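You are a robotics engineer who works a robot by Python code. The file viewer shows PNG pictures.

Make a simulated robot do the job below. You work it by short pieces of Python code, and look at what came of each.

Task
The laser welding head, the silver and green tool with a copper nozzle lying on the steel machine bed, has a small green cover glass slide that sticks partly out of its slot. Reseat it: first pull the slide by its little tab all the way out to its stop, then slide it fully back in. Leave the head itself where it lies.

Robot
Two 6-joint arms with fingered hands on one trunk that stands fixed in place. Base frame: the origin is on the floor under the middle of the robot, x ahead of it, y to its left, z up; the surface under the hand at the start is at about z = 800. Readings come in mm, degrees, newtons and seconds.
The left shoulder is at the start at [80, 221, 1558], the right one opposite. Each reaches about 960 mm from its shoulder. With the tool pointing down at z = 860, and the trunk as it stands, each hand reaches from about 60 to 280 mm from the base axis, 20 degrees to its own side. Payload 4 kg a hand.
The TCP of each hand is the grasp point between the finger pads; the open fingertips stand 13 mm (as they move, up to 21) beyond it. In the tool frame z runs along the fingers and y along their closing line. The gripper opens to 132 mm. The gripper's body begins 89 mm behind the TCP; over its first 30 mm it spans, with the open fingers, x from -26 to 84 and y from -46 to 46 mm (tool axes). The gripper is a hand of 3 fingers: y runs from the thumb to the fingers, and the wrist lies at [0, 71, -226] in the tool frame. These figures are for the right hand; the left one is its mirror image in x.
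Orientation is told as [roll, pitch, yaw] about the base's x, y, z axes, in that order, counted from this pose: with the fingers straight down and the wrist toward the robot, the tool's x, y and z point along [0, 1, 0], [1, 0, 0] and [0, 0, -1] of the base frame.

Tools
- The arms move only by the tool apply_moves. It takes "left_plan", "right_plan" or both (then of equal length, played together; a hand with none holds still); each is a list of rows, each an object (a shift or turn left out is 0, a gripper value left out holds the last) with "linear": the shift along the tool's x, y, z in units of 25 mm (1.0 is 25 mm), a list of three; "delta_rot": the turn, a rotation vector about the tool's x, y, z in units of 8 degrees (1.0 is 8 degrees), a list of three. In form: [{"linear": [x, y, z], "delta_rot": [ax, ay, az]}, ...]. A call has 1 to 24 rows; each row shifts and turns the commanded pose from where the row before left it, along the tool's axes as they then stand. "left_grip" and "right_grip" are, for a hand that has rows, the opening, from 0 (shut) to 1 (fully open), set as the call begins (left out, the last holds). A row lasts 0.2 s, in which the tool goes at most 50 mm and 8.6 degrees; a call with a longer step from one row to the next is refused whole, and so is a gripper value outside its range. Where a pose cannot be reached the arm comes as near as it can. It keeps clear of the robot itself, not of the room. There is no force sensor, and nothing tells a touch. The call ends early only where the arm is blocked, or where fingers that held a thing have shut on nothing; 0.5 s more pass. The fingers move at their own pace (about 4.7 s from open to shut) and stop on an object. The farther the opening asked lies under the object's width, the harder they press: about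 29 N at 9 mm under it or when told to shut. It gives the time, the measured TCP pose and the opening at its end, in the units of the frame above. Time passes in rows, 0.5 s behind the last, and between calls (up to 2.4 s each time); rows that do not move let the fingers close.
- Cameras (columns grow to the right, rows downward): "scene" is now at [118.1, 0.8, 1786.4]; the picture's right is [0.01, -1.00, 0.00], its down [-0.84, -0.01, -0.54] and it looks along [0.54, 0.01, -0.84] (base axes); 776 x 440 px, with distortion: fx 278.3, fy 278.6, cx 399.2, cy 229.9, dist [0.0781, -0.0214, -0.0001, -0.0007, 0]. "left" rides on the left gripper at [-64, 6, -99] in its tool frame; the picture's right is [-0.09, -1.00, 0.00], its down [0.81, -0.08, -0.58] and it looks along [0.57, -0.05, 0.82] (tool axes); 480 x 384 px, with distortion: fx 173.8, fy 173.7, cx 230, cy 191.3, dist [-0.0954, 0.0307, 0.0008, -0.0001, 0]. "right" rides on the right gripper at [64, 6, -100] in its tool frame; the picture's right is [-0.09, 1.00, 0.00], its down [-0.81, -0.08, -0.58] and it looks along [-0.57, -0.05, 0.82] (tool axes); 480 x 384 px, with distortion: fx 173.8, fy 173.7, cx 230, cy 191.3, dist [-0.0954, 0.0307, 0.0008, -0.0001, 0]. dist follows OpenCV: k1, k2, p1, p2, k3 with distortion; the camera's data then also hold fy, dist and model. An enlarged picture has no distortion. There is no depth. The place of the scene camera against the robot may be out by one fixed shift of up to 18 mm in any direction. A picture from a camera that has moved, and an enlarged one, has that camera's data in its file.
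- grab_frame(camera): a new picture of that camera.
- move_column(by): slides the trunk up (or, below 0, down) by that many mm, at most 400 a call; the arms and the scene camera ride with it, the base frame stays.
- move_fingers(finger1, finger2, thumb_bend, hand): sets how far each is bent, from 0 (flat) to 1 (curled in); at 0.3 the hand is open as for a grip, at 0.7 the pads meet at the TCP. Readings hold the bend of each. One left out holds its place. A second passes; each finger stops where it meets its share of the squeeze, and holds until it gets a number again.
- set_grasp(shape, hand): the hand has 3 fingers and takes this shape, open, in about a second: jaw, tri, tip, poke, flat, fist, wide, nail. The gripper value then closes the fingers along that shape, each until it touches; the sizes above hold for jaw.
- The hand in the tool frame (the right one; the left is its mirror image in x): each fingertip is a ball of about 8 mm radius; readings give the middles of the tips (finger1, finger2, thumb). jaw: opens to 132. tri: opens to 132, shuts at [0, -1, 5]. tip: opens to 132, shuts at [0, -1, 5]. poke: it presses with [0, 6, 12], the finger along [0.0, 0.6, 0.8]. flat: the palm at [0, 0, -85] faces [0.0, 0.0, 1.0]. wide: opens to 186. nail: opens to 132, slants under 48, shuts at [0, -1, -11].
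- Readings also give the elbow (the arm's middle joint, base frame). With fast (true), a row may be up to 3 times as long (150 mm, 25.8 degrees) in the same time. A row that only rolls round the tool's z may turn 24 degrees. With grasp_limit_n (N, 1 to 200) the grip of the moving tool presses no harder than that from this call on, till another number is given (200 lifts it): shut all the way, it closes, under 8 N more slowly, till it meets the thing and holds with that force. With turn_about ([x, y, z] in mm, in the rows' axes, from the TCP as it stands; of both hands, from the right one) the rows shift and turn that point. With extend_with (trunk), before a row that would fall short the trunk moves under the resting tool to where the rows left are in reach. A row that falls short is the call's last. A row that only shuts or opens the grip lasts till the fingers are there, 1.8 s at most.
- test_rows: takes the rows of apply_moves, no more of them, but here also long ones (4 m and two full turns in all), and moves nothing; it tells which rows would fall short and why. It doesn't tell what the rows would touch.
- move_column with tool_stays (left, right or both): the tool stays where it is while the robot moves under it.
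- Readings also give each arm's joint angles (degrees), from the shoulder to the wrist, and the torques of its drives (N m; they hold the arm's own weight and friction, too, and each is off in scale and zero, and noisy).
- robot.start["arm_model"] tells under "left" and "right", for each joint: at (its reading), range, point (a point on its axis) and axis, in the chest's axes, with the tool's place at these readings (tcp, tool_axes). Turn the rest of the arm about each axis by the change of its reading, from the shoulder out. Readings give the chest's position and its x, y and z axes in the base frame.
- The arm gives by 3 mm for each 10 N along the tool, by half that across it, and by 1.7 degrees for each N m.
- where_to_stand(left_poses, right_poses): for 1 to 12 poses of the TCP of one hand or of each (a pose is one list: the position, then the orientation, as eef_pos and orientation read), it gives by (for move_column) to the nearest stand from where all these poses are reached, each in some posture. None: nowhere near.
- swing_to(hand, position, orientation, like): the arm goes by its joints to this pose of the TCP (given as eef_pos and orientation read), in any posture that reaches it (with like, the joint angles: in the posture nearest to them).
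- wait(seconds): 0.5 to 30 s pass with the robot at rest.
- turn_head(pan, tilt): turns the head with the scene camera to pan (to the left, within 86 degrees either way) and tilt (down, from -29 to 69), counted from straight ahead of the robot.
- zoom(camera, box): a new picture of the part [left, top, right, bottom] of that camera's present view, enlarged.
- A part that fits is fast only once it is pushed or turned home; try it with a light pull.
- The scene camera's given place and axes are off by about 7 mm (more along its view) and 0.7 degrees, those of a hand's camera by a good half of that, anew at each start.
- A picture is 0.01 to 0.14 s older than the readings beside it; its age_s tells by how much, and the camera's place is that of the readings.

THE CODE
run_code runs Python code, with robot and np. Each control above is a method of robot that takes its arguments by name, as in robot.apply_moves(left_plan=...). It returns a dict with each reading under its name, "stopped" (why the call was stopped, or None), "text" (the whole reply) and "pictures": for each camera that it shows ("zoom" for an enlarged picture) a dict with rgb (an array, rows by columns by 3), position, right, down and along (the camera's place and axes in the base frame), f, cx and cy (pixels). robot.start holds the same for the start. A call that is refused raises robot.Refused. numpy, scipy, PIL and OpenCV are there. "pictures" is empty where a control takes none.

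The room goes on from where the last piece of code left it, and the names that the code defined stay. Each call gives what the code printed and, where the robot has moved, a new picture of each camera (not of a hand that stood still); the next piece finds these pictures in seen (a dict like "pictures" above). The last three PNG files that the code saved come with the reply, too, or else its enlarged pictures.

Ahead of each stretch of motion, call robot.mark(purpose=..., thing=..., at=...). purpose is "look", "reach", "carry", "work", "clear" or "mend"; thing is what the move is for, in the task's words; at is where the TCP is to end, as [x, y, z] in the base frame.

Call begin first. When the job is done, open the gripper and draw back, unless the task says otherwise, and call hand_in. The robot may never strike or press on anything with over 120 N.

Request:
begin()

```text
The code runs in /workdir/runs/start0.
time: 0.0
left_eef_pos: [369.0, 221.0, 944.4]
left_orientation: [-0.1, -28.7, 0.0]
left_finger_gap: 132.1
left_shape: jaw
left_bend: [0.3, 0.3, 0.3]
left_fingertips: [[-12.0, 74.8, 4.6], [12.3, 73.9, 5.4], [0.3, -75.4, 4.4]]
left_joint angles: [0.0, -21.5, 0.0, 114.7, 0.0, -104.5, 0.0]
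left_joint torques: [0.99, 1.52, 0.62, 7.35, 0.11, 0.07, 0.05]
left_elbow: [-22.3, 221.7, 1195.9]
right_eef_pos: [599.8, -220.7, 942.6]
right_orientation: [0.1, 0.1, 0.1]
right_finger_gap: 132.0
right_shape: jaw
right_bend: [0.3, 0.3, 0.3]
right_fingertips: [[12.5, 74.2, 4.8], [-11.2, 74.4, 5.0], [-0.1, -75.3, 4.1]]
right_joint angles: [0.0, 39.3, 0.0, 36.3, 0.0, -115.5, 0.0]
right_joint torques: [0.62, 17.17, 0.46, 5.9, 0.23, -0.67, -0.03]
right_elbow: [348.3, -219.0, 1289.7]
trunk travel left (down, up): [-811.0, 29.0]
chest position: [3.5, -0.1, 1557.4]
chest axes: [[1.0, 0.0, -0.0021], [0.0, 1.0, 0.0], [0.0021, 0.0, 1.0]]
head pan, tilt: [0.5, 56.9]
at 0 s; pictures: scene, right, left
```

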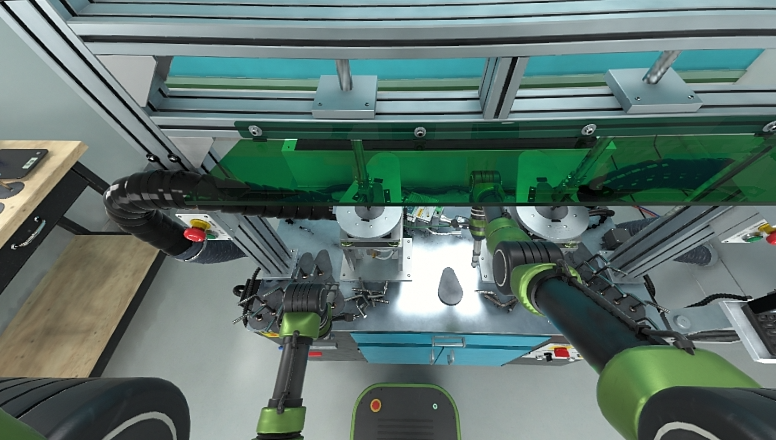

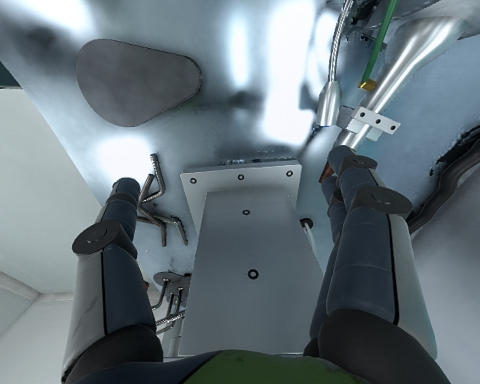

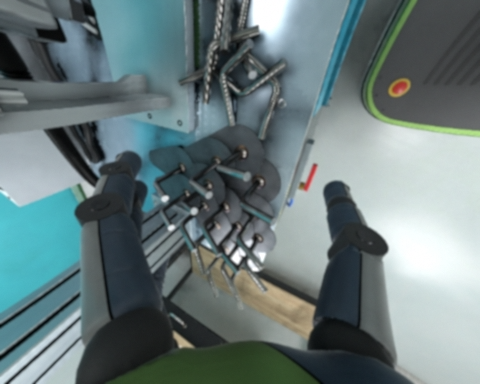

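```python
from PIL import Image
import json
for k,v in robot.start.items():
    if k not in('pictures','text'): print(k,v)
for c,p in robot.start['pictures'].items():
    print(c,{k:v for k,v in p.items() if k!='rgb'})
z1=robot.zoom(camera='scene',box=[370,160,530,280])
z2=robot.zoom(camera='right',box=[280,0,480,180])
for z in (z1,z2):
    p=z['pictures']['zoom'];print(p['rgb'].shape,{k:v for k,v in p.items() if k!='rgb'})
```

```text
stopped None
time 0.0
left_eef_pos [369.0, 221.0, 944.4]
left_orientation [-0.1, -28.7, 0.0]
left_finger_gap 132.1
left_shape jaw
left_bend [0.3, 0.3, 0.3]
left_fingertips [[-12.0, 74.8, 4.6], [12.3, 73.9, 5.4], [0.3, -75.4, 4.4]]
left_joint angles [0.0, -21.5, 0.0, 114.7, 0.0, -104.5, 0.0]
left_joint torques [0.99, 1.52, 0.62, 7.35, 0.11, 0.07, 0.05]
left_elbow [-22.3, 221.7, 1195.9]
right_eef_pos [599.8, -220.7, 942.6]
right_orientation [0.1, 0.1, 0.1]
right_finger_gap 132.0
right_shape jaw
right_bend [0.3, 0.3, 0.3]
right_fingertips [[12.5, 74.2, 4.8], [-11.2, 74.4, 5.0], [-0.1, -75.3, 4.1]]
right_joint angles [0.0, 39.3, 0.0, 36.3, 0.0, -115.5, 0.0]
right_joint torques [0.62, 17.17, 0.46, 5.9, 0.23, -0.67, -0.03]
right_elbow [348.3, -219.0, 1289.7]
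trunk travel left (down, up) [-811.0, 29.0]
chest position [3.5, -0.1, 1557.4]
chest axes [[1.0, 0.0, -0.0021], [0.0, 1.0, 0.0], [0.0021, 0.0, 1.0]]
head pan, tilt [0.5, 56.9]
arm_model {'left': {'at': [-0.01, -21.5, 0.0, 114.75, -0.01, -104.5, 0.0], 'range': [[-107.0, 107.0], [-66.0, 124.0], [0.0, 0.0], [2.0, 147.0], [-164.0, 164.0], [-115.0, 115.0], [-172.0, 172.0]], 'point': [[76.4, 220.8, 103.9], [76.7, 220.8, 0.3], [35.7, 220.8, -104.5], [-24.7, 220.9, -362.7], [86.8, 220.8, -394.2], [319.0, 220.8, -380.5], [305.5, 220.8, -449.2]], 'axis': [[-0.0021, 0.0, 1.0], [-0.0002, -1.0, 0.0], [0.0, 0.0, 0.0], [-0.0002, -1.0, 0.0], [-0.9983, 0.0002, -0.0589], [-0.0002, -1.0, -0.0002], [0.193, -0.0002, 0.9812]], 'slides': [False, False, False, False, False, False, False], 'tcp': [366.0, 220.8, -612.2], 'tool_axes': [[0.0002, 1.0, 0.0002], [0.8757, -0.0003, 0.4828], [0.4828, 0.0001, -0.8757]]}, 'right': {'at': [0.0, 39.26, 0.0, 36.3, 0.0, -115.5, 0.0], 'range': [[-107.0, 107.0], [-66.0, 124.0], [0.0, 0.0], [2.0, 147.0], [-164.0, 164.0], [-115.0, 115.0], [-172.0, 172.0]], 'point': [[76.4, -220.8, 103.9], [76.7, -220.8, 0.3], [148.0, -220.8, -86.7], [343.9, -220.8, -265.5], [440.6, -220.8, -329.3], [665.9, -220.9, -386.8], [621.1, -220.9, -440.6]], 'axis': [[0.0021, 0.0, -1.0], [-0.0001, -1.0, 0.0], [0.0, 0.0, 0.0], [-0.0001, -1.0, 0.0], [0.9689, 0.0, -0.2474], [0.0, -1.0, 0.0], [-0.6404, 0.0, -0.768]], 'slides': [False, False, False, False, False, False, False], 'tcp': [595.9, -220.9, -612.7], 'tool_axes': [[0.0, 1.0, 0.0], [1.0, 0.0, 0.0031], [0.0031, 0.0, -1.0]]}}
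scene {'position': array([1.1810e+02, 8.0000e-01, 1.7864e+03]), 'right': array([ 0.0096, -1.    ,  0.    ]), 'down': array([-0.8391, -0.008 , -0.544 ]), 'along': array([ 0.544 ,  0.0052, -0.8391]), 'f': 278.3, 'cx': 399.2, 'cy': 229.9, 'fy': 278.6, 'dist': array([ 0.0781, -0.0214, -0.0001, -0.0007,  0.    ]), 'model': 'radial', 'age_s': 0.021}
right {'position': array([ 607.3, -157.2, 1041. ]), 'right': array([ 0.9957, -0.0928, -0.0021]), 'down': array([-0.0748, -0.8146,  0.5751]), 'along': array([-0.0551, -0.5726, -0.818 ]), 'f': 173.8, 'cx': 230.0, 'cy': 191.3, 'fy': 173.7, 'dist': array([-0.0954,  0.0307,  0.0008, -0.0001,  0.    ]), 'model': 'radial', 'age_s': 0.043}
left {'position': array([ 327.2,  156.5, 1035. ]), 'right': array([-0.8744, -0.0921, -0.4763]), 'down': array([-0.3416,  0.814 ,  0.4696]), 'along': array([ 0.3446,  0.5734, -0.7433]), 'f': 173.8, 'cx': 230.0, 'cy': 191.3, 'fy': 173.7, 'dist': array([-0.0954,  0.0307,  0.0008, -0.0001,  0.    ]), 'model': 'radial', 'age_s': 0.035}
(443, 776, 3) {'position': array([1.1810e+02, 8.0000e-01, 1.7864e+03]), 'right': array([ 0.0096, -1.    ,  0.    ]), 'down': array([-0.8391, -0.008 , -0.544 ]), 'along': array([ 0.544 ,  0.0052, -0.8391]), 'f': 1032.0, 'cx': 203.0, 'cy': 257.5, 'age_s': 0.021}
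(384, 480, 3) {'position': array([ 607.3, -157.2, 1041. ]), 'right': array([ 0.9957, -0.0928, -0.0021]), 'down': array([-0.0748, -0.8146,  0.5751]), 'along': array([-0.0551, -0.5726, -0.818 ]), 'f': 340.4, 'cx': -40.2, 'cy': 406.3, 'age_s': 0.043}
at 0 s; pictures: 002_zoom.png, 003_zoom.png
```

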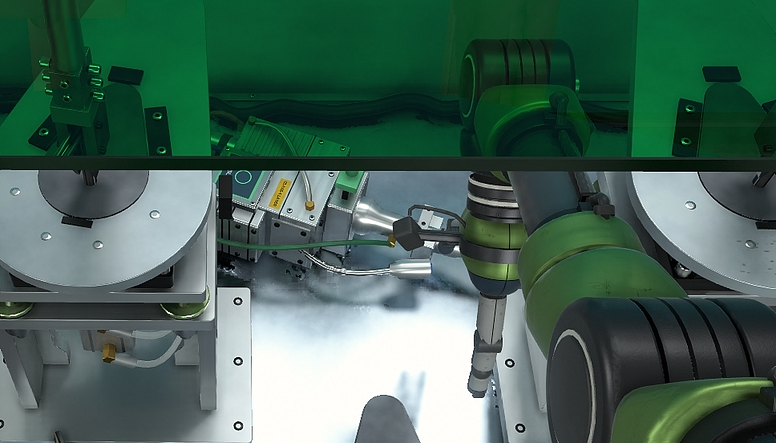

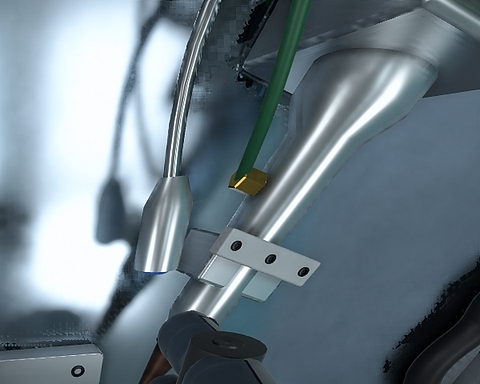

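```python
z1=robot.zoom(camera='scene',box=[400,185,480,240])
z2=robot.zoom(camera='scene',box=[422,194,456,222])
z3=robot.zoom(camera='scene',box=[300,80,620,330])
for z in (z1,z2,z3):
    p=z['pictures']['zoom'];print(p['rgb'].shape,{k:v for k,v in p.items() if k!='rgb'})
```

```text
(443, 776, 3) {'position': array([1.1810e+02, 8.0000e-01, 1.7864e+03]), 'right': array([ 0.0096, -1.    ,  0.    ]), 'down': array([-0.8391, -0.008 , -0.544 ]), 'along': array([ 0.544 ,  0.0052, -0.8391]), 'f': 2245.4, 'cx': 60.7, 'cy': 360.8, 'age_s': 0.021}
(443, 776, 3) {'position': array([1.1810e+02, 8.0000e-01, 1.7864e+03]), 'right': array([ 0.0096, -1.    ,  0.    ]), 'down': array([-0.8391, -0.008 , -0.544 ]), 'along': array([ 0.544 ,  0.0052, -0.8391]), 'f': 4406.9, 'cx': -240.9, 'cy': 567.0, 'age_s': 0.021}
(443, 776, 3) {'position': array([1.1810e+02, 8.0000e-01, 1.7864e+03]), 'right': array([ 0.0096, -1.    ,  0.    ]), 'down': array([-0.8391, -0.008 , -0.544 ]), 'along': array([ 0.544 ,  0.0052, -0.8391]), 'f': 502.3, 'cx': 284.3, 'cy': 264.1, 'age_s': 0.021}
at 0 s; pictures: 004_zoom.png, 005_zoom.png, 006_zoom.png
```

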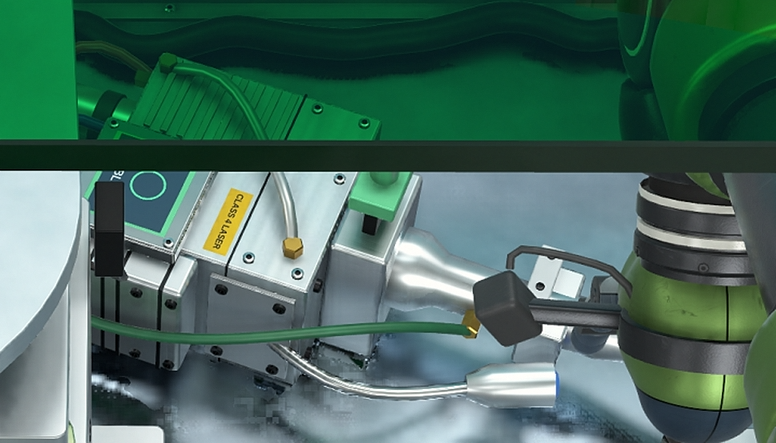

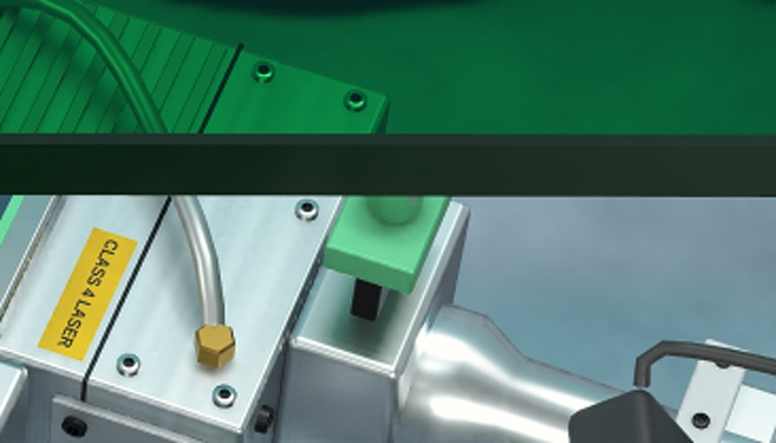

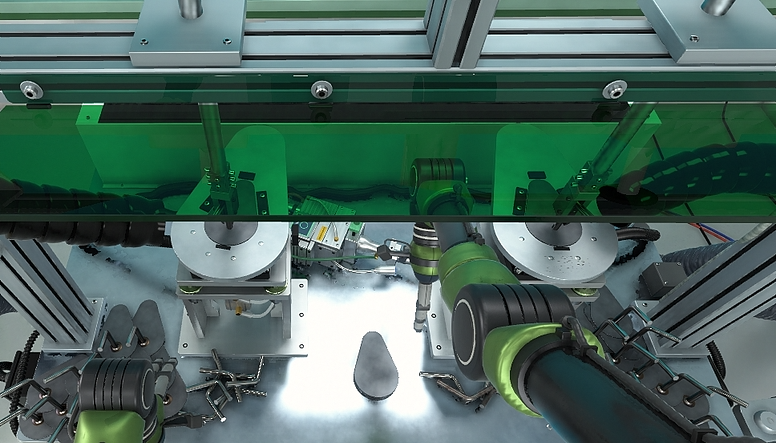

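```python
import cv2
def ray(p,u,v):
    if 'dist' in p and p['dist'] is not None:
        K=np.array([[p['f'],0,p['cx']],[0,p.get('fy',p['f']),p['cy']],[0,0,1]])
        x,y=cv2.undistortPointsIter(np.array([[[u,v]]],float),K,np.array(p['dist'],float),None,None,(3,100,1e-9))[0,0]
    else:
        x,y=(u-p['cx'])/p['f'],(v-p['cy'])/p['f']
    d=np.array(p['along'])+x*np.array(p['right'])+y*np.array(p['down'])
    return np.array(p['position'],float),d/np.linalg.norm(d)
def tri(*rs):
    A=np.zeros((3,3));b=np.zeros(3)
    for o,d in rs:
        M=np.eye(3)-np.outer(d,d);A+=M;b+=M@o
    X=np.linalg.solve(A,b)
    return X.round(1),[round(float(np.linalg.norm(np.cross(X-o,d))),1) for o,d in rs]
def atz(r,z):
    o,d=r;return (o+d*(z-o[2])/d[2]).round(1)
def proj(p,X):
    X=np.array(X,float)-p['position'];c=np.array([X@p['right'],X@p['down'],X@p['along']])
    if 'dist' in p:
        K=np.array([[p['f'],0,p['cx']],[0,p.get('fy',p['f']),p['cy']],[0,0,1]])
        return cv2.projectPoints(c[None],np.zeros(3),np.zeros(3),K,np.array(p['dist'],float))[0][0,0]
    return np.array([p['cx']+p['f']*c[0]/c[2],p['cy']+p['f']*c[1]/c[2]])
S1=z1['pictures']['zoom'];S2=z2['pictures']['zoom'];S3=z3['pictures']['zoom']
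R1=robot.zoom(camera='right',box=[280,0,480,180])['pictures']['zoom']
R2=robot.zoom(camera='right',box=[380,0,480,80])['pictures']['zoom']
print('brass',tri(ray(S1,470,323),ray(R1,247,182)))
print('hole',tri(ray(S1,541,286),ray(R1,270,259)),tri(ray(S1,541,286),ray(R1,304,272)))
print('side nozzle',tri(ray(S1,557,388),ray(R1,155,271)))
print('side nozzle in',tri(ray(S1,468,387),ray(R1,172,177)))
sc=robot.start['pictures']['scene'];rc=robot.start['pictures']['right']
print('plate narrow end',tri(ray(S3,371,331),ray(rc,201,78)))
print('plate wide end',tri(ray(S3,377,399),ray(rc,76,75)))
for z in (860,880,900,920): print(z,atz(ray(S2,395,210),z))
S4=robot.zoom(camera='scene',box=[450,150,620,310])['pictures']['zoom']
```

```text
brass (array([ 623.9, -159.7, 1026.7]), [5.6, 5.6])
hole (array([ 836.5, -248.1,  761.8]), [11.4, 11.4]) (array([ 752.4, -218.9,  883.2]), [10.0, 10.0])
side nozzle (array([ 744.2, -242. ,  788.9]), [12.1, 12.1])
side nozzle in (array([ 633.7, -164.4,  980.4]), [5.1, 5.1])
plate narrow end (array([ 574.2, -166.4,  833.3]), [9.2, 9.2])
plate wide end (array([ 434.5, -157.1,  825.7]), [19.4, 19.4])
860 [ 832.8 -160.5  860. ]
880 [ 817.4 -157.   880. ]
900 [ 802.  -153.6  900. ]
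920 [ 786.5 -150.1  920. ]
at 0 s; pictures: 007_zoom.png, 008_zoom.png, 009_zoom.png
```

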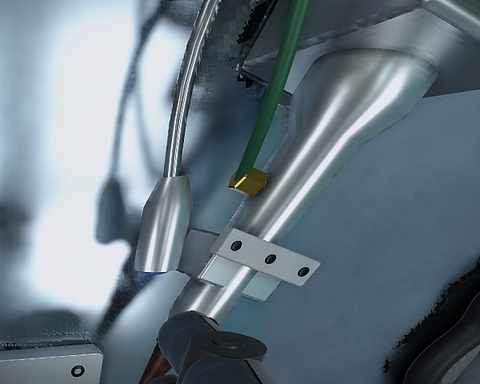

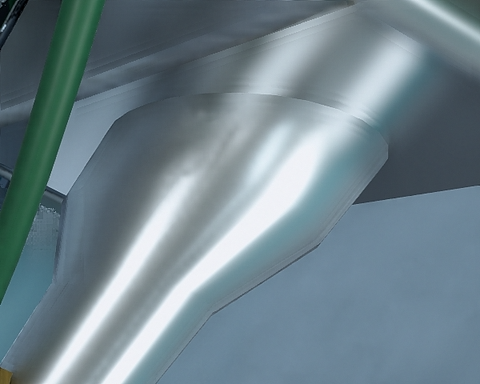

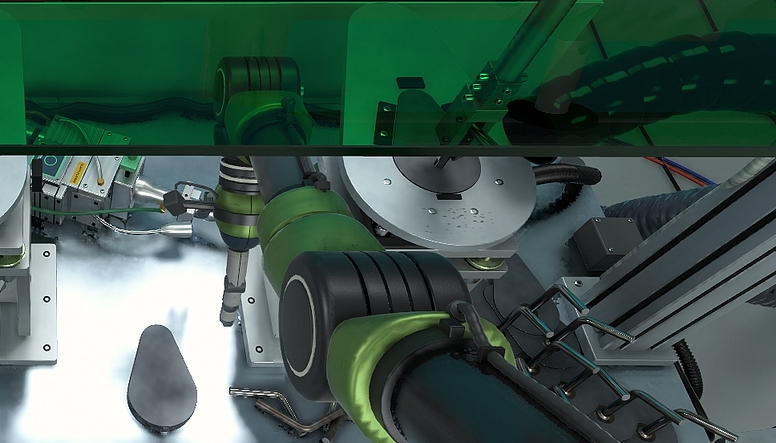

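```python
from scipy.spatial.transform import Rotation as Rot
R0=np.array([[0,1,0],[1,0,0],[0,0,-1.]]).T
def o2R(o): return Rot.from_euler('xyz',o,degrees=True).as_matrix()@R0
def R2o(R): return Rot.from_matrix(R@R0.T).as_euler('xyz',degrees=True).round(1)
print(o2R([0,-28.7,0]).T)
print('right plate',atz(ray(rc,181,174),812),atz(ray(rc,301,165),812))
print('right plate scene',atz(ray(S4,247,365),812))
print('left plate scene',atz(ray(S4,57,362),812),atz(ray(S4,55,244),812))
lc=robot.start['pictures']['left']
print('oval',atz(ray(rc,201,78),803),atz(ray(rc,76,75),803),atz(ray(S4,156,324),803),atz(ray(S4,163,431),803))
print('cam in S1',proj(S1,rc['position']),'thumb in S4',proj(S4,[524.5,-220.8,938.5]))
for z in (815,830,845,860): print(z,'brass',atz(ray(R1,247,182),z),atz(ray(S1,470,323),z),'cone',atz(ray(R1,375,62),z),atz(ray(S1,405,270),z))
for tilt in (0,15,30,45,60):
  for yaw in (-20,0,10):
    s,c=np.sin(np.radians(tilt)),np.cos(np.radians(tilt))
    R=Rot.from_euler('z',yaw,degrees=True).as_matrix()@np.array([[c,0,s],[0,-1,0],[s,0,-c]]).T
    o=R2o(R).tolist()
    r=robot.where_to_stand(right_poses=[[800,-150,900]+o,[800,-150,970]+o])
    print(tilt,yaw,o,r['text'])
```

```text
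[[ 0.          1.          0.        ]
 [ 0.87714616  0.          0.4802235 ]
 [ 0.4802235   0.         -0.87714616]]
right plate [ 520.8 -278.7  812. ] [ 700.8 -279.7  812. ]
right plate scene [ 523.6 -297.8  812. ]
left plate scene [525.4 -44.4 812. ] [709.9 -44.4 812. ]
oval [ 572.4 -157.7  803. ] [ 423.1 -136.6  803. ] [ 586.8 -183.2  803. ] [ 436.  -179.3  803. ]
cam in S1 [470.81596453 351.40740097] thumb in S4 [208.39497592 322.67930153]
815 brass [ 764.6 -178.7  815. ] [ 773.4 -206.3  815. ] cone [ 806.4 -134.9  815. ] [ 806.9 -174.9  815. ]
830 brass [ 754.1 -177.3  830. ] [ 763.3 -203.1  830. ] cone [ 793.1 -136.4  830. ] [ 796.3 -172.2  830. ]
845 brass [ 743.7 -175.9  845. ] [ 753.2 -199.9  845. ] cone [ 779.9 -137.9  845. ] [ 785.6 -169.5  845. ]
860 brass [ 733.3 -174.4  860. ] [ 743.  -196.7  860. ] cone [ 766.7 -139.4  860. ] [ 775.  -166.8  860. ]
0 -20 [0.0, 0.0, -110.0] by: None
0 0 [0.0, 0.0, -90.0] by: None
0 10 [0.0, 0.0, -80.0] by: None
15 -20 [15.0, 0.0, -110.0] by: -400.0
15 0 [15.0, 0.0, -90.0] by: -400.0
15 10 [15.0, 0.0, -80.0] by: -400.0
30 -20 [30.0, 0.0, -110.0] by: -400.0
30 0 [30.0, 0.0, -90.0] by: -400.0
30 10 [30.0, 0.0, -80.0] by: -400.0
45 -20 [45.0, 0.0, -110.0] by: -300.0
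45 0 [45.0, 0.0, -90.0] by: -400.0
45 10 [45.0, 0.0, -80.0] by: -400.0
60 -20 [60.0, 0.0, -110.0] by: -300.0
60 0 [60.0, 0.0, -90.0] by: -300.0
60 10 [60.0, 0.0, -80.0] by: -400.0
at 0 s; pictures: scene
```

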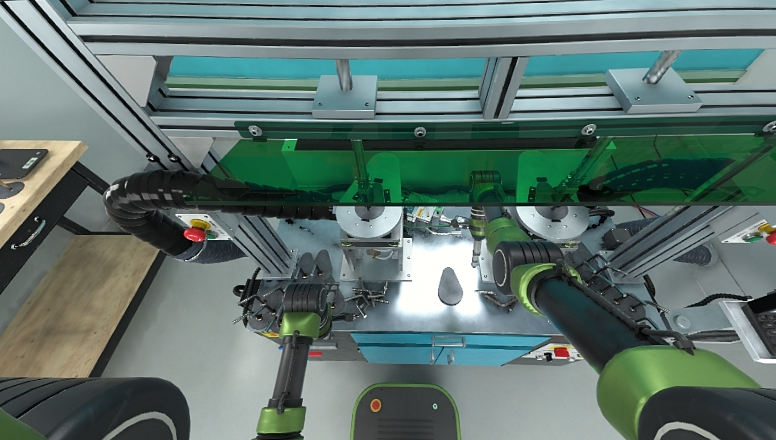

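```python
from scipy.optimize import least_squares
AM=robot.start['arm_model']
CH=np.array(robot.start['chest position']);CA=np.array(robot.start['chest axes']).T
def fk(side,q,dz=0,pts=False):
    m=AM[side];R=np.eye(3);t=np.zeros(3);P=[]
    for i in range(7):
        a=np.array(m['axis'][i]);p=np.array(m['point'][i])
        P.append(CH+[0,0,dz]+CA@(R@p+t))
        if np.linalg.norm(a)<.5: continue
        Ri=Rot.from_rotvec(a/np.linalg.norm(a)*np.radians(q[i]-m['at'][i])).as_matrix()
        t=R@(p-Ri@p)+t;R=R@Ri
    pos=CH+[0,0,dz]+CA@(R@np.array(m['tcp'])+t);RR=CA@R@np.array(m['tool_axes']).T
    return (pos,RR,P) if pts else (pos,RR)
IDX=[0,1,3,4,5,6]
def ik(side,pos,R,dz=0,q0=None):
    m=AM[side];q0=np.array(m['at'] if q0 is None else q0,float)
    rg=np.array(m['range'])[IDX]
    def f(x):
        q=np.zeros(7);q[IDX]=x;p,RR=fk(side,q,dz)
        return np.r_[p-pos,300*Rot.from_matrix(RR@R.T).as_rotvec()]
    r=least_squares(f,np.clip(q0[IDX],rg[:,0]+.1,rg[:,1]-.1),bounds=(rg[:,0],rg[:,1]))
    q=np.zeros(7);q[IDX]=r.x
    return q.round(1),round(float(np.linalg.norm(r.fun)),1)
def Rside(tilt,yaw):
    s,c=np.sin(np.radians(tilt)),np.cos(np.radians(tilt))
    return Rot.from_euler('z',yaw,degrees=True).as_matrix()@np.array([[c,0,s],[0,-1,0],[s,0,-c]]).T
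np.set_printoptions(suppress=True,linewidth=200,precision=3)
for dz in (-100,-150,-200,-250):
  for tilt in (30,45,60):
    for yaw in (-15,10):
      for z in (900,):
        q,e=ik('right',np.array([790,-128,z]),Rside(tilt,yaw),dz)
        P=fk('right',q,dz,True)[2]
        print(dz,tilt,yaw,z,q,e,'elbow',P[3].round(),'wrist',P[5].round())
  q,e=ik('left',np.array(robot.start['left_eef_pos']),o2R(robot.start['left_orientation']),dz);print('  left',q,e,fk('left',q,dz,True)[2][3].round())
  q,e=ik('right',np.array(robot.start['right_eef_pos']),o2R(robot.start['right_orientation']),dz);print('  right stay',q,e)
```

```text
-100 30 -15 900 [ -5.3  35.9   0.   47.   38.8 -48.7  81.9] 0.0 elbow [ 330. -198. 1176.] wrist [ 663. -167. 1096.]
-100 30 10 900 [ -0.4  44.1   0.   32.   50.3 -65.1  51.4] 0.0 elbow [ 368. -219. 1215.] wrist [ 691. -217. 1096.]
-100 45 -15 900 [ -7.   27.6   0.   54.7  42.  -36.   70.7] 0.0 elbow [ 286. -196. 1143.] wrist [ 617. -155. 1059.]
-100 45 10 900 [  0.4  33.2   0.   45.3  58.5 -59.   39.2] 0.0 elbow [ 317. -223. 1165.] wrist [ 645. -225. 1059.]
-100 60 -15 900 [ -8.5  23.5   0.   53.1  62.  -21.6  41.9] 0.0 elbow [ 262. -194. 1129.] wrist [ 583. -146. 1013.]
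-100 60 10 900 [  1.1  28.6   0.   45.   74.  -52.1  16.5] 0.0 elbow [ 293. -225. 1146.] wrist [ 610. -231. 1013.]
  left [   0.2  -23.2    0.   130.2    0.1 -115.    -0.2] 21.1 [ -33.  220. 1098.]
  right stay [  -0.    63.1    0.     2.     0.  -110.9   -0.1] 47.5
-150 30 -15 900 [ -5.3  34.1   0.   58.4  34.3 -56.5  89.2] 0.0 elbow [ 321. -199. 1118.] wrist [ 663. -167. 1095.]
-150 30 10 900 [ -0.4  40.1   0.   48.   46.9 -73.   61. ] 0.0 elbow [ 351. -219. 1145.] wrist [ 691. -217. 1096.]
-150 45 -15 900 [ -7.   26.    0.   65.8  34.9 -43.4  79.9] 0.0 elbow [ 277. -197. 1087.] wrist [ 618. -155. 1060.]
-150 45 10 900 [  0.4  30.6   0.   58.2  53.9 -64.7  48.9] 0.0 elbow [ 304. -222. 1104.] wrist [ 645. -225. 1059.]
-150 60 -15 900 [ -8.5  20.9   0.   65.8  44.4 -27.7  61.2] 0.0 elbow [ 248. -196. 1071.] wrist [ 583. -146. 1013.]
-150 60 10 900 [  1.1  25.    0.   59.4  66.5 -55.9  29.2] 0.0 elbow [ 273. -225. 1084.] wrist [ 610. -231. 1013.]
  left [   0.2  -25.9    0.   137.1    0.1 -115.    -0.2] 48.2 [ -49.  220. 1054.]
  right stay [  -0.    66.7    0.     2.     0.  -115.    -0.1] 64.2
-200 30 -15 900 [ -5.3  34.2   0.   66.7  31.7 -63.4  94.4] 0.0 elbow [ 321. -199. 1069.] wrist [ 663. -167. 1096.]
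-200 30 10 900 [ -0.4  39.3   0.   57.7  45.3 -79.2  67.6] 0.0 elbow [ 347. -219. 1091.] wrist [ 691. -217. 1095.]
-200 45 -15 900 [ -7.   25.9   0.   74.2  30.6 -50.5  86.1] 0.0 elbow [ 277. -197. 1037.] wrist [ 617. -155. 1059.]
-200 45 10 900 [  0.4  30.1   0.   67.5  51.  -70.   56.3] 0.0 elbow [ 301. -222. 1052.] wrist [ 645. -225. 1060.]
-200 60 -15 900 [ -8.5  20.1   0.   75.3  35.1 -34.4  72.1] 0.0 elbow [ 243. -197. 1018.] wrist [ 583. -146. 1013.]
-200 60 10 900 [  1.1  23.8   0.   69.7  61.4 -59.9  38.9] 0.0 elbow [ 266. -224. 1030.] wrist [ 610. -231. 1013.]
  left [   0.1  -28.5    0.   143.9    0.1 -115.    -0.2] 74.9 [ -65.  221. 1010.]
  right stay [  -0.    69.4    0.     2.     0.  -115.    -0.1] 88.1
-250 30 -15 900 [ -5.3  35.4   0.   72.9  30.1 -69.9  98.6] 0.0 elbow [ 327. -198. 1024.] wrist [ 662. -167. 1095.]
-250 30 10 900 [ -0.4  40.1   0.   64.6  44.5 -84.7  73.1] 0.0 elbow [ 351. -219. 1045.] wrist [ 691. -217. 1095.]
-250 45 -15 900 [ -7.   27.    0.   80.8  27.9 -57.2  90.8] 0.0 elbow [ 283. -196.  991.] wrist [ 617. -155. 1059.]
-250 45 10 900 [  0.4  30.9   0.   74.5  49.1 -75.1  62.6] 0.0 elbow [ 305. -222. 1005.] wrist [ 645. -225. 1059.]
-250 60 -15 900 [ -8.5  20.5   0.   83.   29.5 -41.3  79.2] 0.0 elbow [ 245. -196.  970.] wrist [ 583. -146. 1013.]
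-250 60 10 900 [  1.1  24.    0.   77.7  57.6 -64.   46.9] 0.0 elbow [ 267. -224.  980.] wrist [ 610. -231. 1013.]
  left [   0.1  -28.4    0.   147.     0.1 -115.    -0.2] 103.1 [-65. 221. 960.]
  right stay [  -0.    72.4    0.     2.     0.  -115.    -0.2] 115.9
at 0 s; pictures: none, as the robot has not moved
```

```python
S5=robot.zoom(camera='scene',box=[130,70,430,350])['pictures']['zoom']
S6=robot.zoom(camera='scene',box=[320,130,480,300])['pictures']['zoom']
for z in (870,):
    a=atz(ray(S2,289,340),z);b=atz(ray(S2,392,378),z);c=atz(ray(S2,468,207),z)
    print(a,b,c,np.degrees(np.arctan2(*(b-a)[[1,0]])),np.degrees(np.arctan2(*(c-b)[[1,0]])),np.linalg.norm(b-a),np.linalg.norm(c-b))
z=895
a=atz(ray(S2,326,247),z);b=atz(ray(S2,413,275),z);c=atz(ray(S2,448,197),z)
print(a,b,c,np.degrees(np.arctan2(*(b-a)[[1,0]])),np.degrees(np.arctan2(*(c-b)[[1,0]])),np.linalg.norm(b-a))
for dz in (0,-30,-60):
  for tilt in (15,20,25,30,40):
    for yaw in (-22,):
      for z in (895,):
        q,e=ik('right',np.array([785,-128,z]),Rside(tilt,yaw),dz)
        P=fk('right',q,dz,True)[2]
        print(dz,tilt,yaw,z,q,e,'elbow',P[3].round(),'wrist',P[5].round())
  print(ik('left',np.array(robot.start['left_eef_pos']),o2R(robot.start['left_orientation']),dz))
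```

```text
[ 782.9 -128.7  870. ] [ 771.2 -154.3  870. ] [ 826.3 -178.   870. ] -114.56188182841595 -23.273847623845324 28.14693589007513 59.98083027101233
[ 793.9 -136.2  895. ] [ 785.2 -157.5  895. ] [ 810.1 -168.2  895. ] -112.21759426951814 -23.254109662466544 23.008259386576796
0 15 -22 895 [ -4.8  48.1   0.   12.1  51.9 -36.9  74.6] 43.1 elbow [ 384. -195. 1335.] wrist [ 660. -172. 1132.]
0 20 -22 895 [ -5.5  47.2   0.   12.1  54.2 -33.   69.9] 34.6 elbow [ 380. -192. 1331.] wrist [ 653. -166. 1123.]
0 25 -22 895 [ -6.2  46.2   0.   12.1  57.6 -29.   64.1] 27.3 elbow [ 375. -189. 1325.] wrist [ 645. -160. 1113.]
0 30 -22 895 [ -7.   45.    0.   12.1  62.8 -25.   56.5] 21.5 elbow [ 370. -185. 1319.] wrist [ 635. -153. 1102.]
0 40 -22 895 [ -8.5  42.5   0.   12.1  82.6 -18.   31.9] 15.3 elbow [ 358. -179. 1307.] wrist [ 612. -141. 1078.]
(array([   0.2,  -21.3,    0. ,  114.6,    0. , -104.6,   -0.2]), 0.0)
-30 15 -22 895 [ -4.7  50.2   0.   12.1  49.2 -39.1  78. ] 27.2 elbow [ 391. -195. 1317.] wrist [ 676. -172. 1124.]
-30 20 -22 895 [ -5.4  49.3   0.   12.1  50.9 -35.1  73.8] 18.0 elbow [ 388. -192. 1312.] wrist [ 669. -165. 1115.]
-30 25 -22 895 [ -6.1  48.2   0.   12.1  53.6 -30.8  68.6] 10.0 elbow [ 383. -189. 1306.] wrist [ 660. -159. 1103.]
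-30 30 -22 895 [ -6.9  47.1   0.   12.1  57.9 -26.4  61.9] 3.5 elbow [ 379. -185. 1300.] wrist [ 651. -152. 1092.]
-30 40 -22 895 [ -8.5  38.4   0.   24.6  59.1 -20.7  56.7] 0.0 elbow [ 340. -182. 1257.] wrist [ 624. -140. 1068.]
(array([   0.2,  -21.4,    0. ,  119.7,    0.1, -109.6,   -0.2]), 0.0)
-60 15 -22 895 [ -4.6  52.4   0.   12.1  46.7 -41.6  81.4] 12.4 elbow [ 399. -195. 1299.] wrist [ 691. -172. 1117.]
-60 20 -22 895 [ -5.3  51.5   0.   12.1  47.8 -37.4  77.7] 2.5 elbow [ 396. -192. 1294.] wrist [ 684. -165. 1108.]
-60 25 -22 895 [ -6.1  42.9   0.   27.7  42.1 -38.2  82.7] 0.0 elbow [ 362. -191. 1249.] wrist [ 670. -158. 1099.]
-60 30 -22 895 [ -6.9  38.2   0.   34.8  40.2 -35.8  82.4] 0.0 elbow [ 340. -189. 1226.] wrist [ 654. -152. 1090.]
-60 40 -22 895 [ -8.5  32.3   0.   41.2  40.9 -27.6  76.6] 0.0 elbow [ 310. -187. 1201.] wrist [ 624. -140. 1067.]
(array([   0.2,  -21. ,    0. ,  124.4,    0.1, -114.7,   -0.2]), 0.0)
at 0 s; pictures: 026_zoom.png, 027_zoom.png
```

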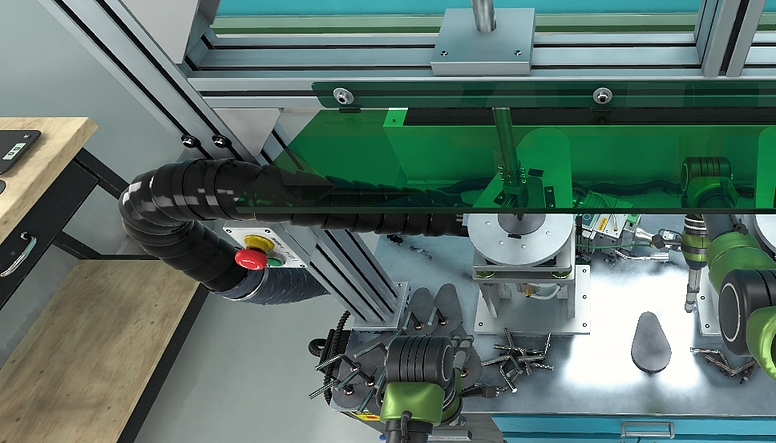

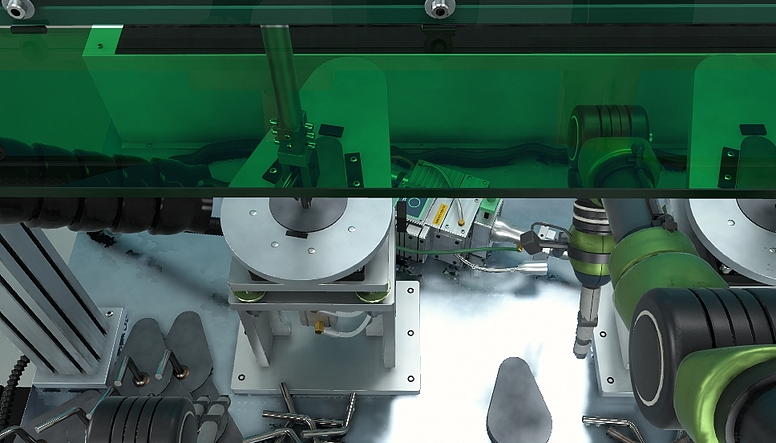

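```python
from scipy.spatial.transform import Slerp
def rows_from(poses):
    rows=[]
    for (p0,Ra),(p1,Rb) in zip(poses[:-1],poses[1:]):
        rows.append({'linear':(Ra.T@(np.array(p1)-p0)/25).tolist(),'delta_rot':(np.degrees(Rot.from_matrix(Ra.T@Rb).as_rotvec())/8).tolist()})
    return rows
def ease(n):
    t=np.linspace(0,1,n+1);return 0.45*t+0.55*(3*t*t-2*t**3)
def line(p0,Ra,p1,Rb,n,s=None):
    s=ease(n) if s is None else s
    sl=Slerp([0,1],Rot.from_matrix([Ra,Rb]))
    return [(np.array(p0)+(np.array(p1)-np.array(p0))*u,sl(min(max(u,0),1)).as_matrix()) for u in s]
def show(r):
    print({k:r[k] for k in r if k.startswith('right') or k in('time','stopped','chest position','left_eef_pos')})
p0=np.array(robot.start['right_eef_pos']);Ra=o2R(robot.start['right_orientation'])
p1=np.array([746,-111,990.]);Rb=Rside(30,-23)
path=line(p0,Ra,p1,Rb,20)
q=None
for p,R in path[::2]:
    q,e=ik('right',p,R,0,q);P=fk('right',q,0,True)[2]
    print(p.round(),q,e,'elb',P[3].round(),'wr',P[5].round(),'fing',(p+R@[0,82,0]).round())
rows=rows_from(path)
print(max(np.linalg.norm(r['delta_rot'])*8 for r in rows))
print(robot.test_rows(right_plan=rows)['text'])
```

```text
[ 600. -221.  943.] [  -0.    40.2    0.    34.3    0.  -114.7   -0.1] 0.0 elb [ 351. -221. 1296.] wr [ 671. -221. 1168.] fing [ 682. -221.  942.]
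[ 609. -214.  945.] [   0.6   39.9    0.    35.7    5.2 -113.7    5.9] 0.0 elb [ 350. -224. 1294.] wr [ 672. -227. 1172.] fing [ 690. -223.  948.]
[ 621. -205.  950.] [   1.2   38.9    0.    38.7   12.4 -111.9   14.7] 0.0 elb [ 345. -226. 1290.] wr [ 671. -233. 1179.] fing [ 700. -227.  955.]
[ 637. -193.  955.] [   1.7   37.     0.    43.2   20.4 -108.3   25.4] 0.0 elb [ 336. -228. 1281.] wr [ 666. -238. 1185.] fing [ 709. -231.  963.]
[ 654. -180.  960.] [   1.7   34.4    0.    48.5   27.8 -102.5   37.1] 0.0 elb [ 323. -228. 1270.] wr [ 658. -238. 1190.] fing [ 715. -234.  971.]
[ 673. -166.  966.] [  1.   31.5   0.   53.9  33.6 -94.1  48.9] 0.0 elb [ 308. -225. 1258.] wr [ 646. -231. 1192.] fing [ 718. -234.  978.]
[ 691. -152.  972.] [ -0.5  28.9   0.   58.3  36.9 -83.7  60.2] 0.0 elb [ 295. -219. 1248.] wr [ 634. -216. 1193.] fing [ 718. -229.  983.]
[ 709. -139.  978.] [ -2.6  27.    0.   61.1  37.5 -72.4  70.9] 0.0 elb [ 284. -212. 1241.] wr [ 624. -196. 1191.] fing [ 717. -220.  986.]
[ 724. -127.  983.] [ -5.2  26.1   0.   62.2  35.7 -61.4  81.4] 0.0 elb [ 278. -203. 1237.] wr [ 618. -172. 1189.] fing [ 715. -208.  989.]
[ 737. -118.  987.] [ -7.6  26.1   0.   61.8  32.1 -52.1  91.1] 0.0 elb [ 277. -195. 1237.] wr [ 615. -150. 1187.] fing [ 714. -196.  990.]
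[ 746. -111.  990.] [ -9.5  26.6   0.   60.7  28.1 -45.7  99.1] 0.0 elb [ 279. -188. 1239.] wr [ 614. -132. 1185.] fing [ 714. -186.  990.]
7.35802286385556
every row is in reach
right fingertips at the last pose, as now bent (base frame): [[728.0, -185.0, 993.0], [708.0, -176.0, 981.0], [776.0, -43.0, 988.0]]
at 0 s; pictures: scene
```

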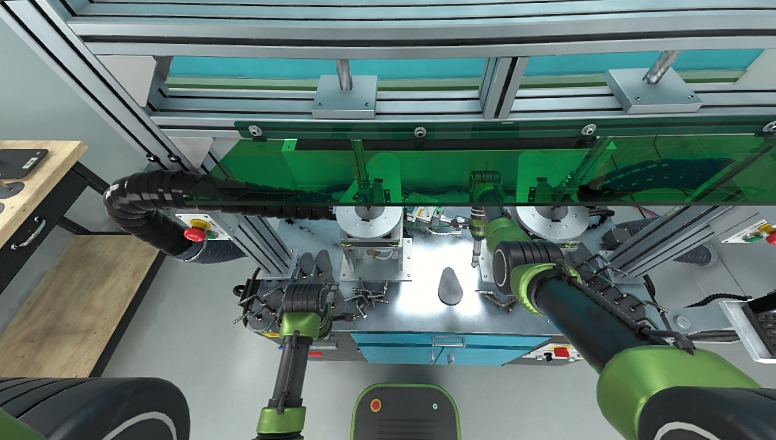

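```python
robot.mark(purpose='reach',thing='tab of the cover glass slide',at=[746,-111,990])
r=robot.set_grasp(shape='tip',hand='right');show(r)
r=robot.apply_moves(right_plan=rows,right_grip=0.35);show(r)
cmd=(p1,Rb)
A_r=robot.grab_frame(camera='right')['pictures']['right']
print({k:v for k,v in A_r.items() if k!='rgb'})
u,v=proj(A_r,[785,-128,900]);print(u,v)
A_z=robot.zoom(camera='right',box=[int(u-60),int(v-48),int(u+60),int(v+48)])['pictures']['zoom']
```

```text
{'stopped': None, 'time': 0.9, 'left_eef_pos': [369.1, 221.0, 944.4], 'right_eef_pos': [599.7, -220.8, 942.6], 'right_orientation': [0.1, 0.1, 0.1], 'right_finger_gap': 132.0, 'right_shape': 'tip', 'right_bend': [0.3, 0.3, 0.3], 'right_fingertips': [[12.5, 74.2, 4.8], [-11.2, 74.4, 5.0], [-0.1, -75.3, 4.1]], 'right_joint angles': [0.0, 39.3, 0.0, 36.2, 0.0, -115.5, 0.0], 'right_joint torques': [0.18, 16.71, 0.52, 6.63, 0.27, -0.64, 0.01], 'right_elbow': [348.3, -219.0, 1289.7], 'chest position': [3.5, -0.1, 1557.4]}
{'stopped': None, 'time': 5.5, 'left_eef_pos': [369.0, 221.3, 944.3], 'right_eef_pos': [747.0, -111.0, 990.3], 'right_orientation': [30.3, 0.1, -113.0], 'right_finger_gap': 46.0, 'right_shape': 'tip', 'right_bend': [0.56, 0.56, 0.56], 'right_fingertips': [[12.0, 30.4, 3.6], [-12.5, 30.5, 5.1], [0.0, -32.7, 3.6]], 'right_joint angles': [-9.5, 25.9, 0.0, 62.0, 27.9, -45.9, 99.3], 'right_joint torques': [-0.16, 15.01, 0.26, 7.83, 0.37, 0.28, -0.12], 'right_elbow': [273.2, -187.4, 1237.4], "right joints allow a turn about the tool's z of": [40.0, -100.0], 'chest position': [3.2, 0.3, 1557.4]}
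{'position': array([ 747.6, -118.3, 1108.2]), 'right': array([-0.461, -0.886, -0.05 ]), 'down': array([-0.886,  0.456,  0.086]), 'along': array([-0.053,  0.084, -0.995]), 'f': 173.8, 'cx': 230.0, 'cy': 191.3, 'fy': 173.7, 'dist': array([-0.095,  0.031,  0.001, -0.   ,  0.   ]), 'model': 'radial', 'age_s': 0.05}
231.50708600951444 144.5186575339053
at 6 s; pictures: scene, right, 033_zoom.png
```

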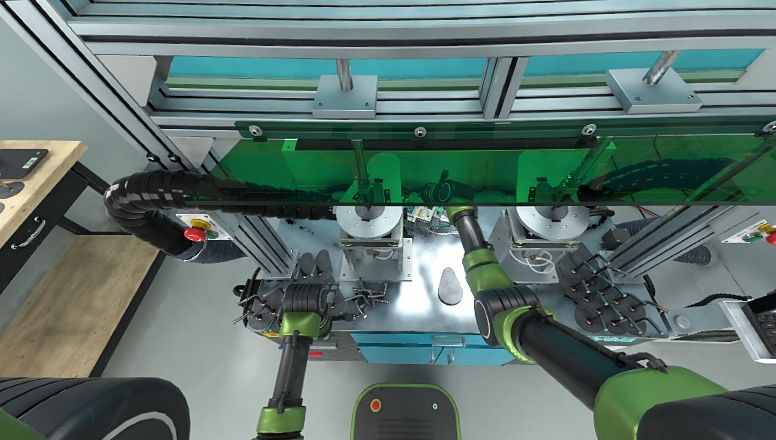

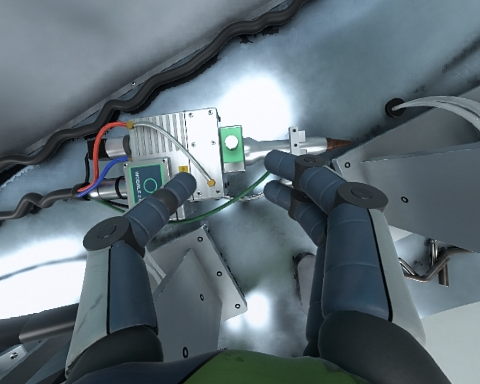

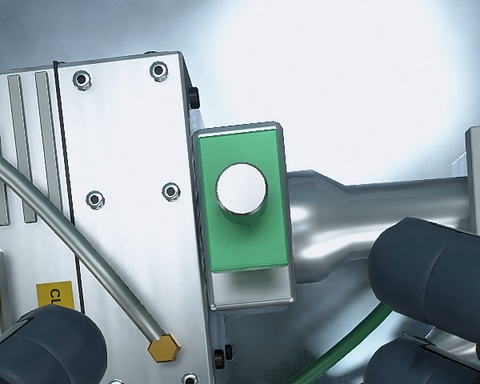

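```python
A_z2=robot.zoom(camera='right',box=[270,110,370,190])['pictures']['zoom']
A_z3=robot.zoom(camera='right',box=[200,116,266,176])['pictures']['zoom']
S7=robot.zoom(camera='scene',box=[400,185,480,240])['pictures']['zoom']
for p in (A_z,A_z2,A_z3,S7):print({k:v for k,v in p.items() if k!='rgb'})
```

```text
{'position': array([ 747.6, -118.3, 1108.2]), 'right': array([-0.461, -0.886, -0.05 ]), 'down': array([-0.886,  0.456,  0.086]), 'along': array([-0.053,  0.084, -0.995]), 'f': 667.9, 'cx': 235.8, 'cy': 381.2, 'age_s': 0.05}
{'position': array([ 747.6, -118.3, 1108.2]), 'right': array([-0.461, -0.886, -0.05 ]), 'down': array([-0.886,  0.456,  0.086]), 'along': array([-0.053,  0.084, -0.995]), 'f': 760.8, 'cx': -176.0, 'cy': 385.6, 'age_s': 0.05}
{'position': array([ 747.6, -118.3, 1108.2]), 'right': array([-0.461, -0.886, -0.05 ]), 'down': array([-0.886,  0.456,  0.086]), 'along': array([-0.053,  0.084, -0.995]), 'f': 1080.3, 'cx': 220.6, 'cy': 479.1, 'age_s': 0.05}
{'position': array([ 117.8,    1.3, 1786.4]), 'right': array([ 0.01, -1.  ,  0.  ]), 'down': array([-0.839, -0.008, -0.544]), 'along': array([ 0.544,  0.005, -0.839]), 'f': 2245.4, 'cx': 60.7, 'cy': 360.8, 'age_s': 0.027}
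at 6 s; pictures: 035_zoom.png, 036_zoom.png, 037_zoom.png
```

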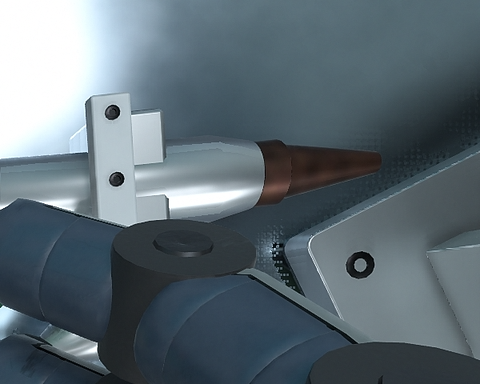

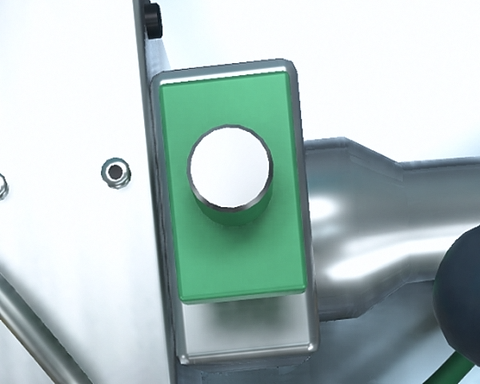

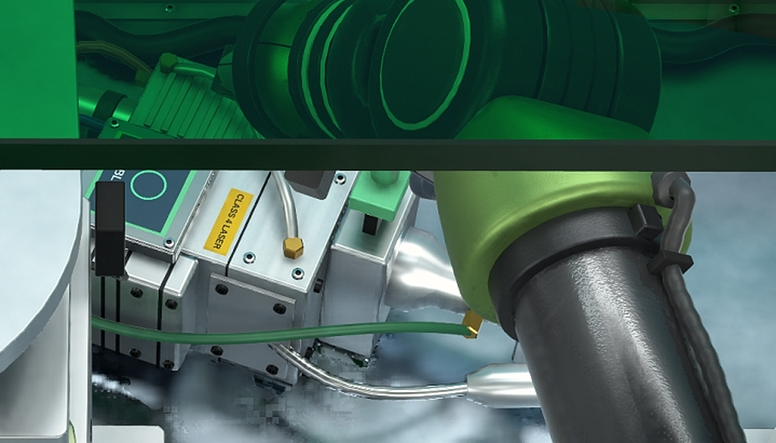

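```python
h1=tri(ray(A_z2,113,112),ray(R1,304,272));h2=tri(ray(A_z2,116,179),ray(R1,270,259));s1=tri(ray(A_z2,360,265),ray(rc,289,173))
print(h1,h2,s1)
print('plate mid screw',tri(ray(A_r,404,200),ray(rc,241,177)))
print('plane-based',atz(ray(A_z2,360,265),812),atz(ray(rc,289,173),812))
pairs={'scr1':((160,70),(356,100)),'scr2':((82,80),(263,71)),'scr3':((171,191),(307,209)),'hex':((164,348),(215,338)),
'blkNL':((211,307),(291,341)),'blkNR':((295,303),(391,376)),'blkFR':((282,123),(467,207)),'capNL':((211,271),(326,247)),'capNR':((288,265),(413,275))}
def sray(p,u,v,sh):
    o,d=ray(p,u,v);return o+sh,d
o,d=ray(S1,541,286)
for h in (h1,h2):
    w=h[0]-o;print('shift from hole',(w-d*(w@d)).round(1))
w=h2[0]-o;sh=w-d*(w@d)
w=h1[0]-o;sh1=w-d*(w@d)
for s_ in (sh,sh1):
  print()
  for k,(a,b) in pairs.items(): print(k,tri(ray(A_z,*a),sray(S2,*b,s_)))
im=Image.fromarray(S1['rgb']).crop((460,220,640,400)).resize((720,720),Image.LANCZOS);im.save('a.png')
```

```text
(array([ 768.2, -213.7,  869.3]), [0.1, 0.1]) (array([ 750. , -206.2,  868.5]), [0.2, 0.2]) (array([ 681.7, -287.8,  819. ]), [0.1, 0.1])
plate mid screw (array([ 616.7, -276.4,  880. ]), [21.8, 21.8])
plane-based [ 680.1 -292.   812. ] [ 684.1 -291.9  812. ]
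shift from hole [ 8.2 18.6  1. ]
shift from hole [-3.8 23.8 -8.7]

scr1 (array([ 836. , -123.5,  888.1]), [0.9, 0.9])
scr2 (array([845.8, -99.9, 887.3]), [0.8, 0.8])
scr3 (array([ 800.9, -108.8,  887.4]), [0.8, 0.8])
hex (array([756.8, -83.2, 891.9]), [1.1, 1.1])
blkNL (array([ 761.7, -102.8,  884.5]), [0.7, 0.7])
blkNR (array([ 749.9, -127.4,  886.4]), [1.4, 1.4])
blkFR (array([ 802.9, -150.1,  886.6]), [1.2, 1.2])
capNL (array([ 769.2, -109.2,  913.3]), [1.1, 1.1])
capNR (array([ 760.1, -129.6,  914.6]), [1.0, 1.0])

scr1 (array([ 816.6, -122.2,  936.5]), [0.8, 0.8])
scr2 (array([ 827. , -101.8,  932.7]), [2.8, 2.8])
scr3 (array([ 792.2, -110.1,  923.9]), [0.9, 0.9])
hex (array([755.9, -86.9, 918.9]), [1.7, 1.7])
blkNL (array([ 759.8, -105. ,  913.4]), [0.4, 0.4])
blkNR (array([ 749.4, -127.9,  914. ]), [0.4, 0.4])
blkFR (array([ 793.4, -147.2,  924.1]), [1.5, 1.5])
capNL (array([ 765.8, -110.9,  943.6]), [0.6, 0.6])
capNR (array([ 758. , -129.6,  943.5]), [0.9, 0.9])
at 6 s; pictures: a.png
```

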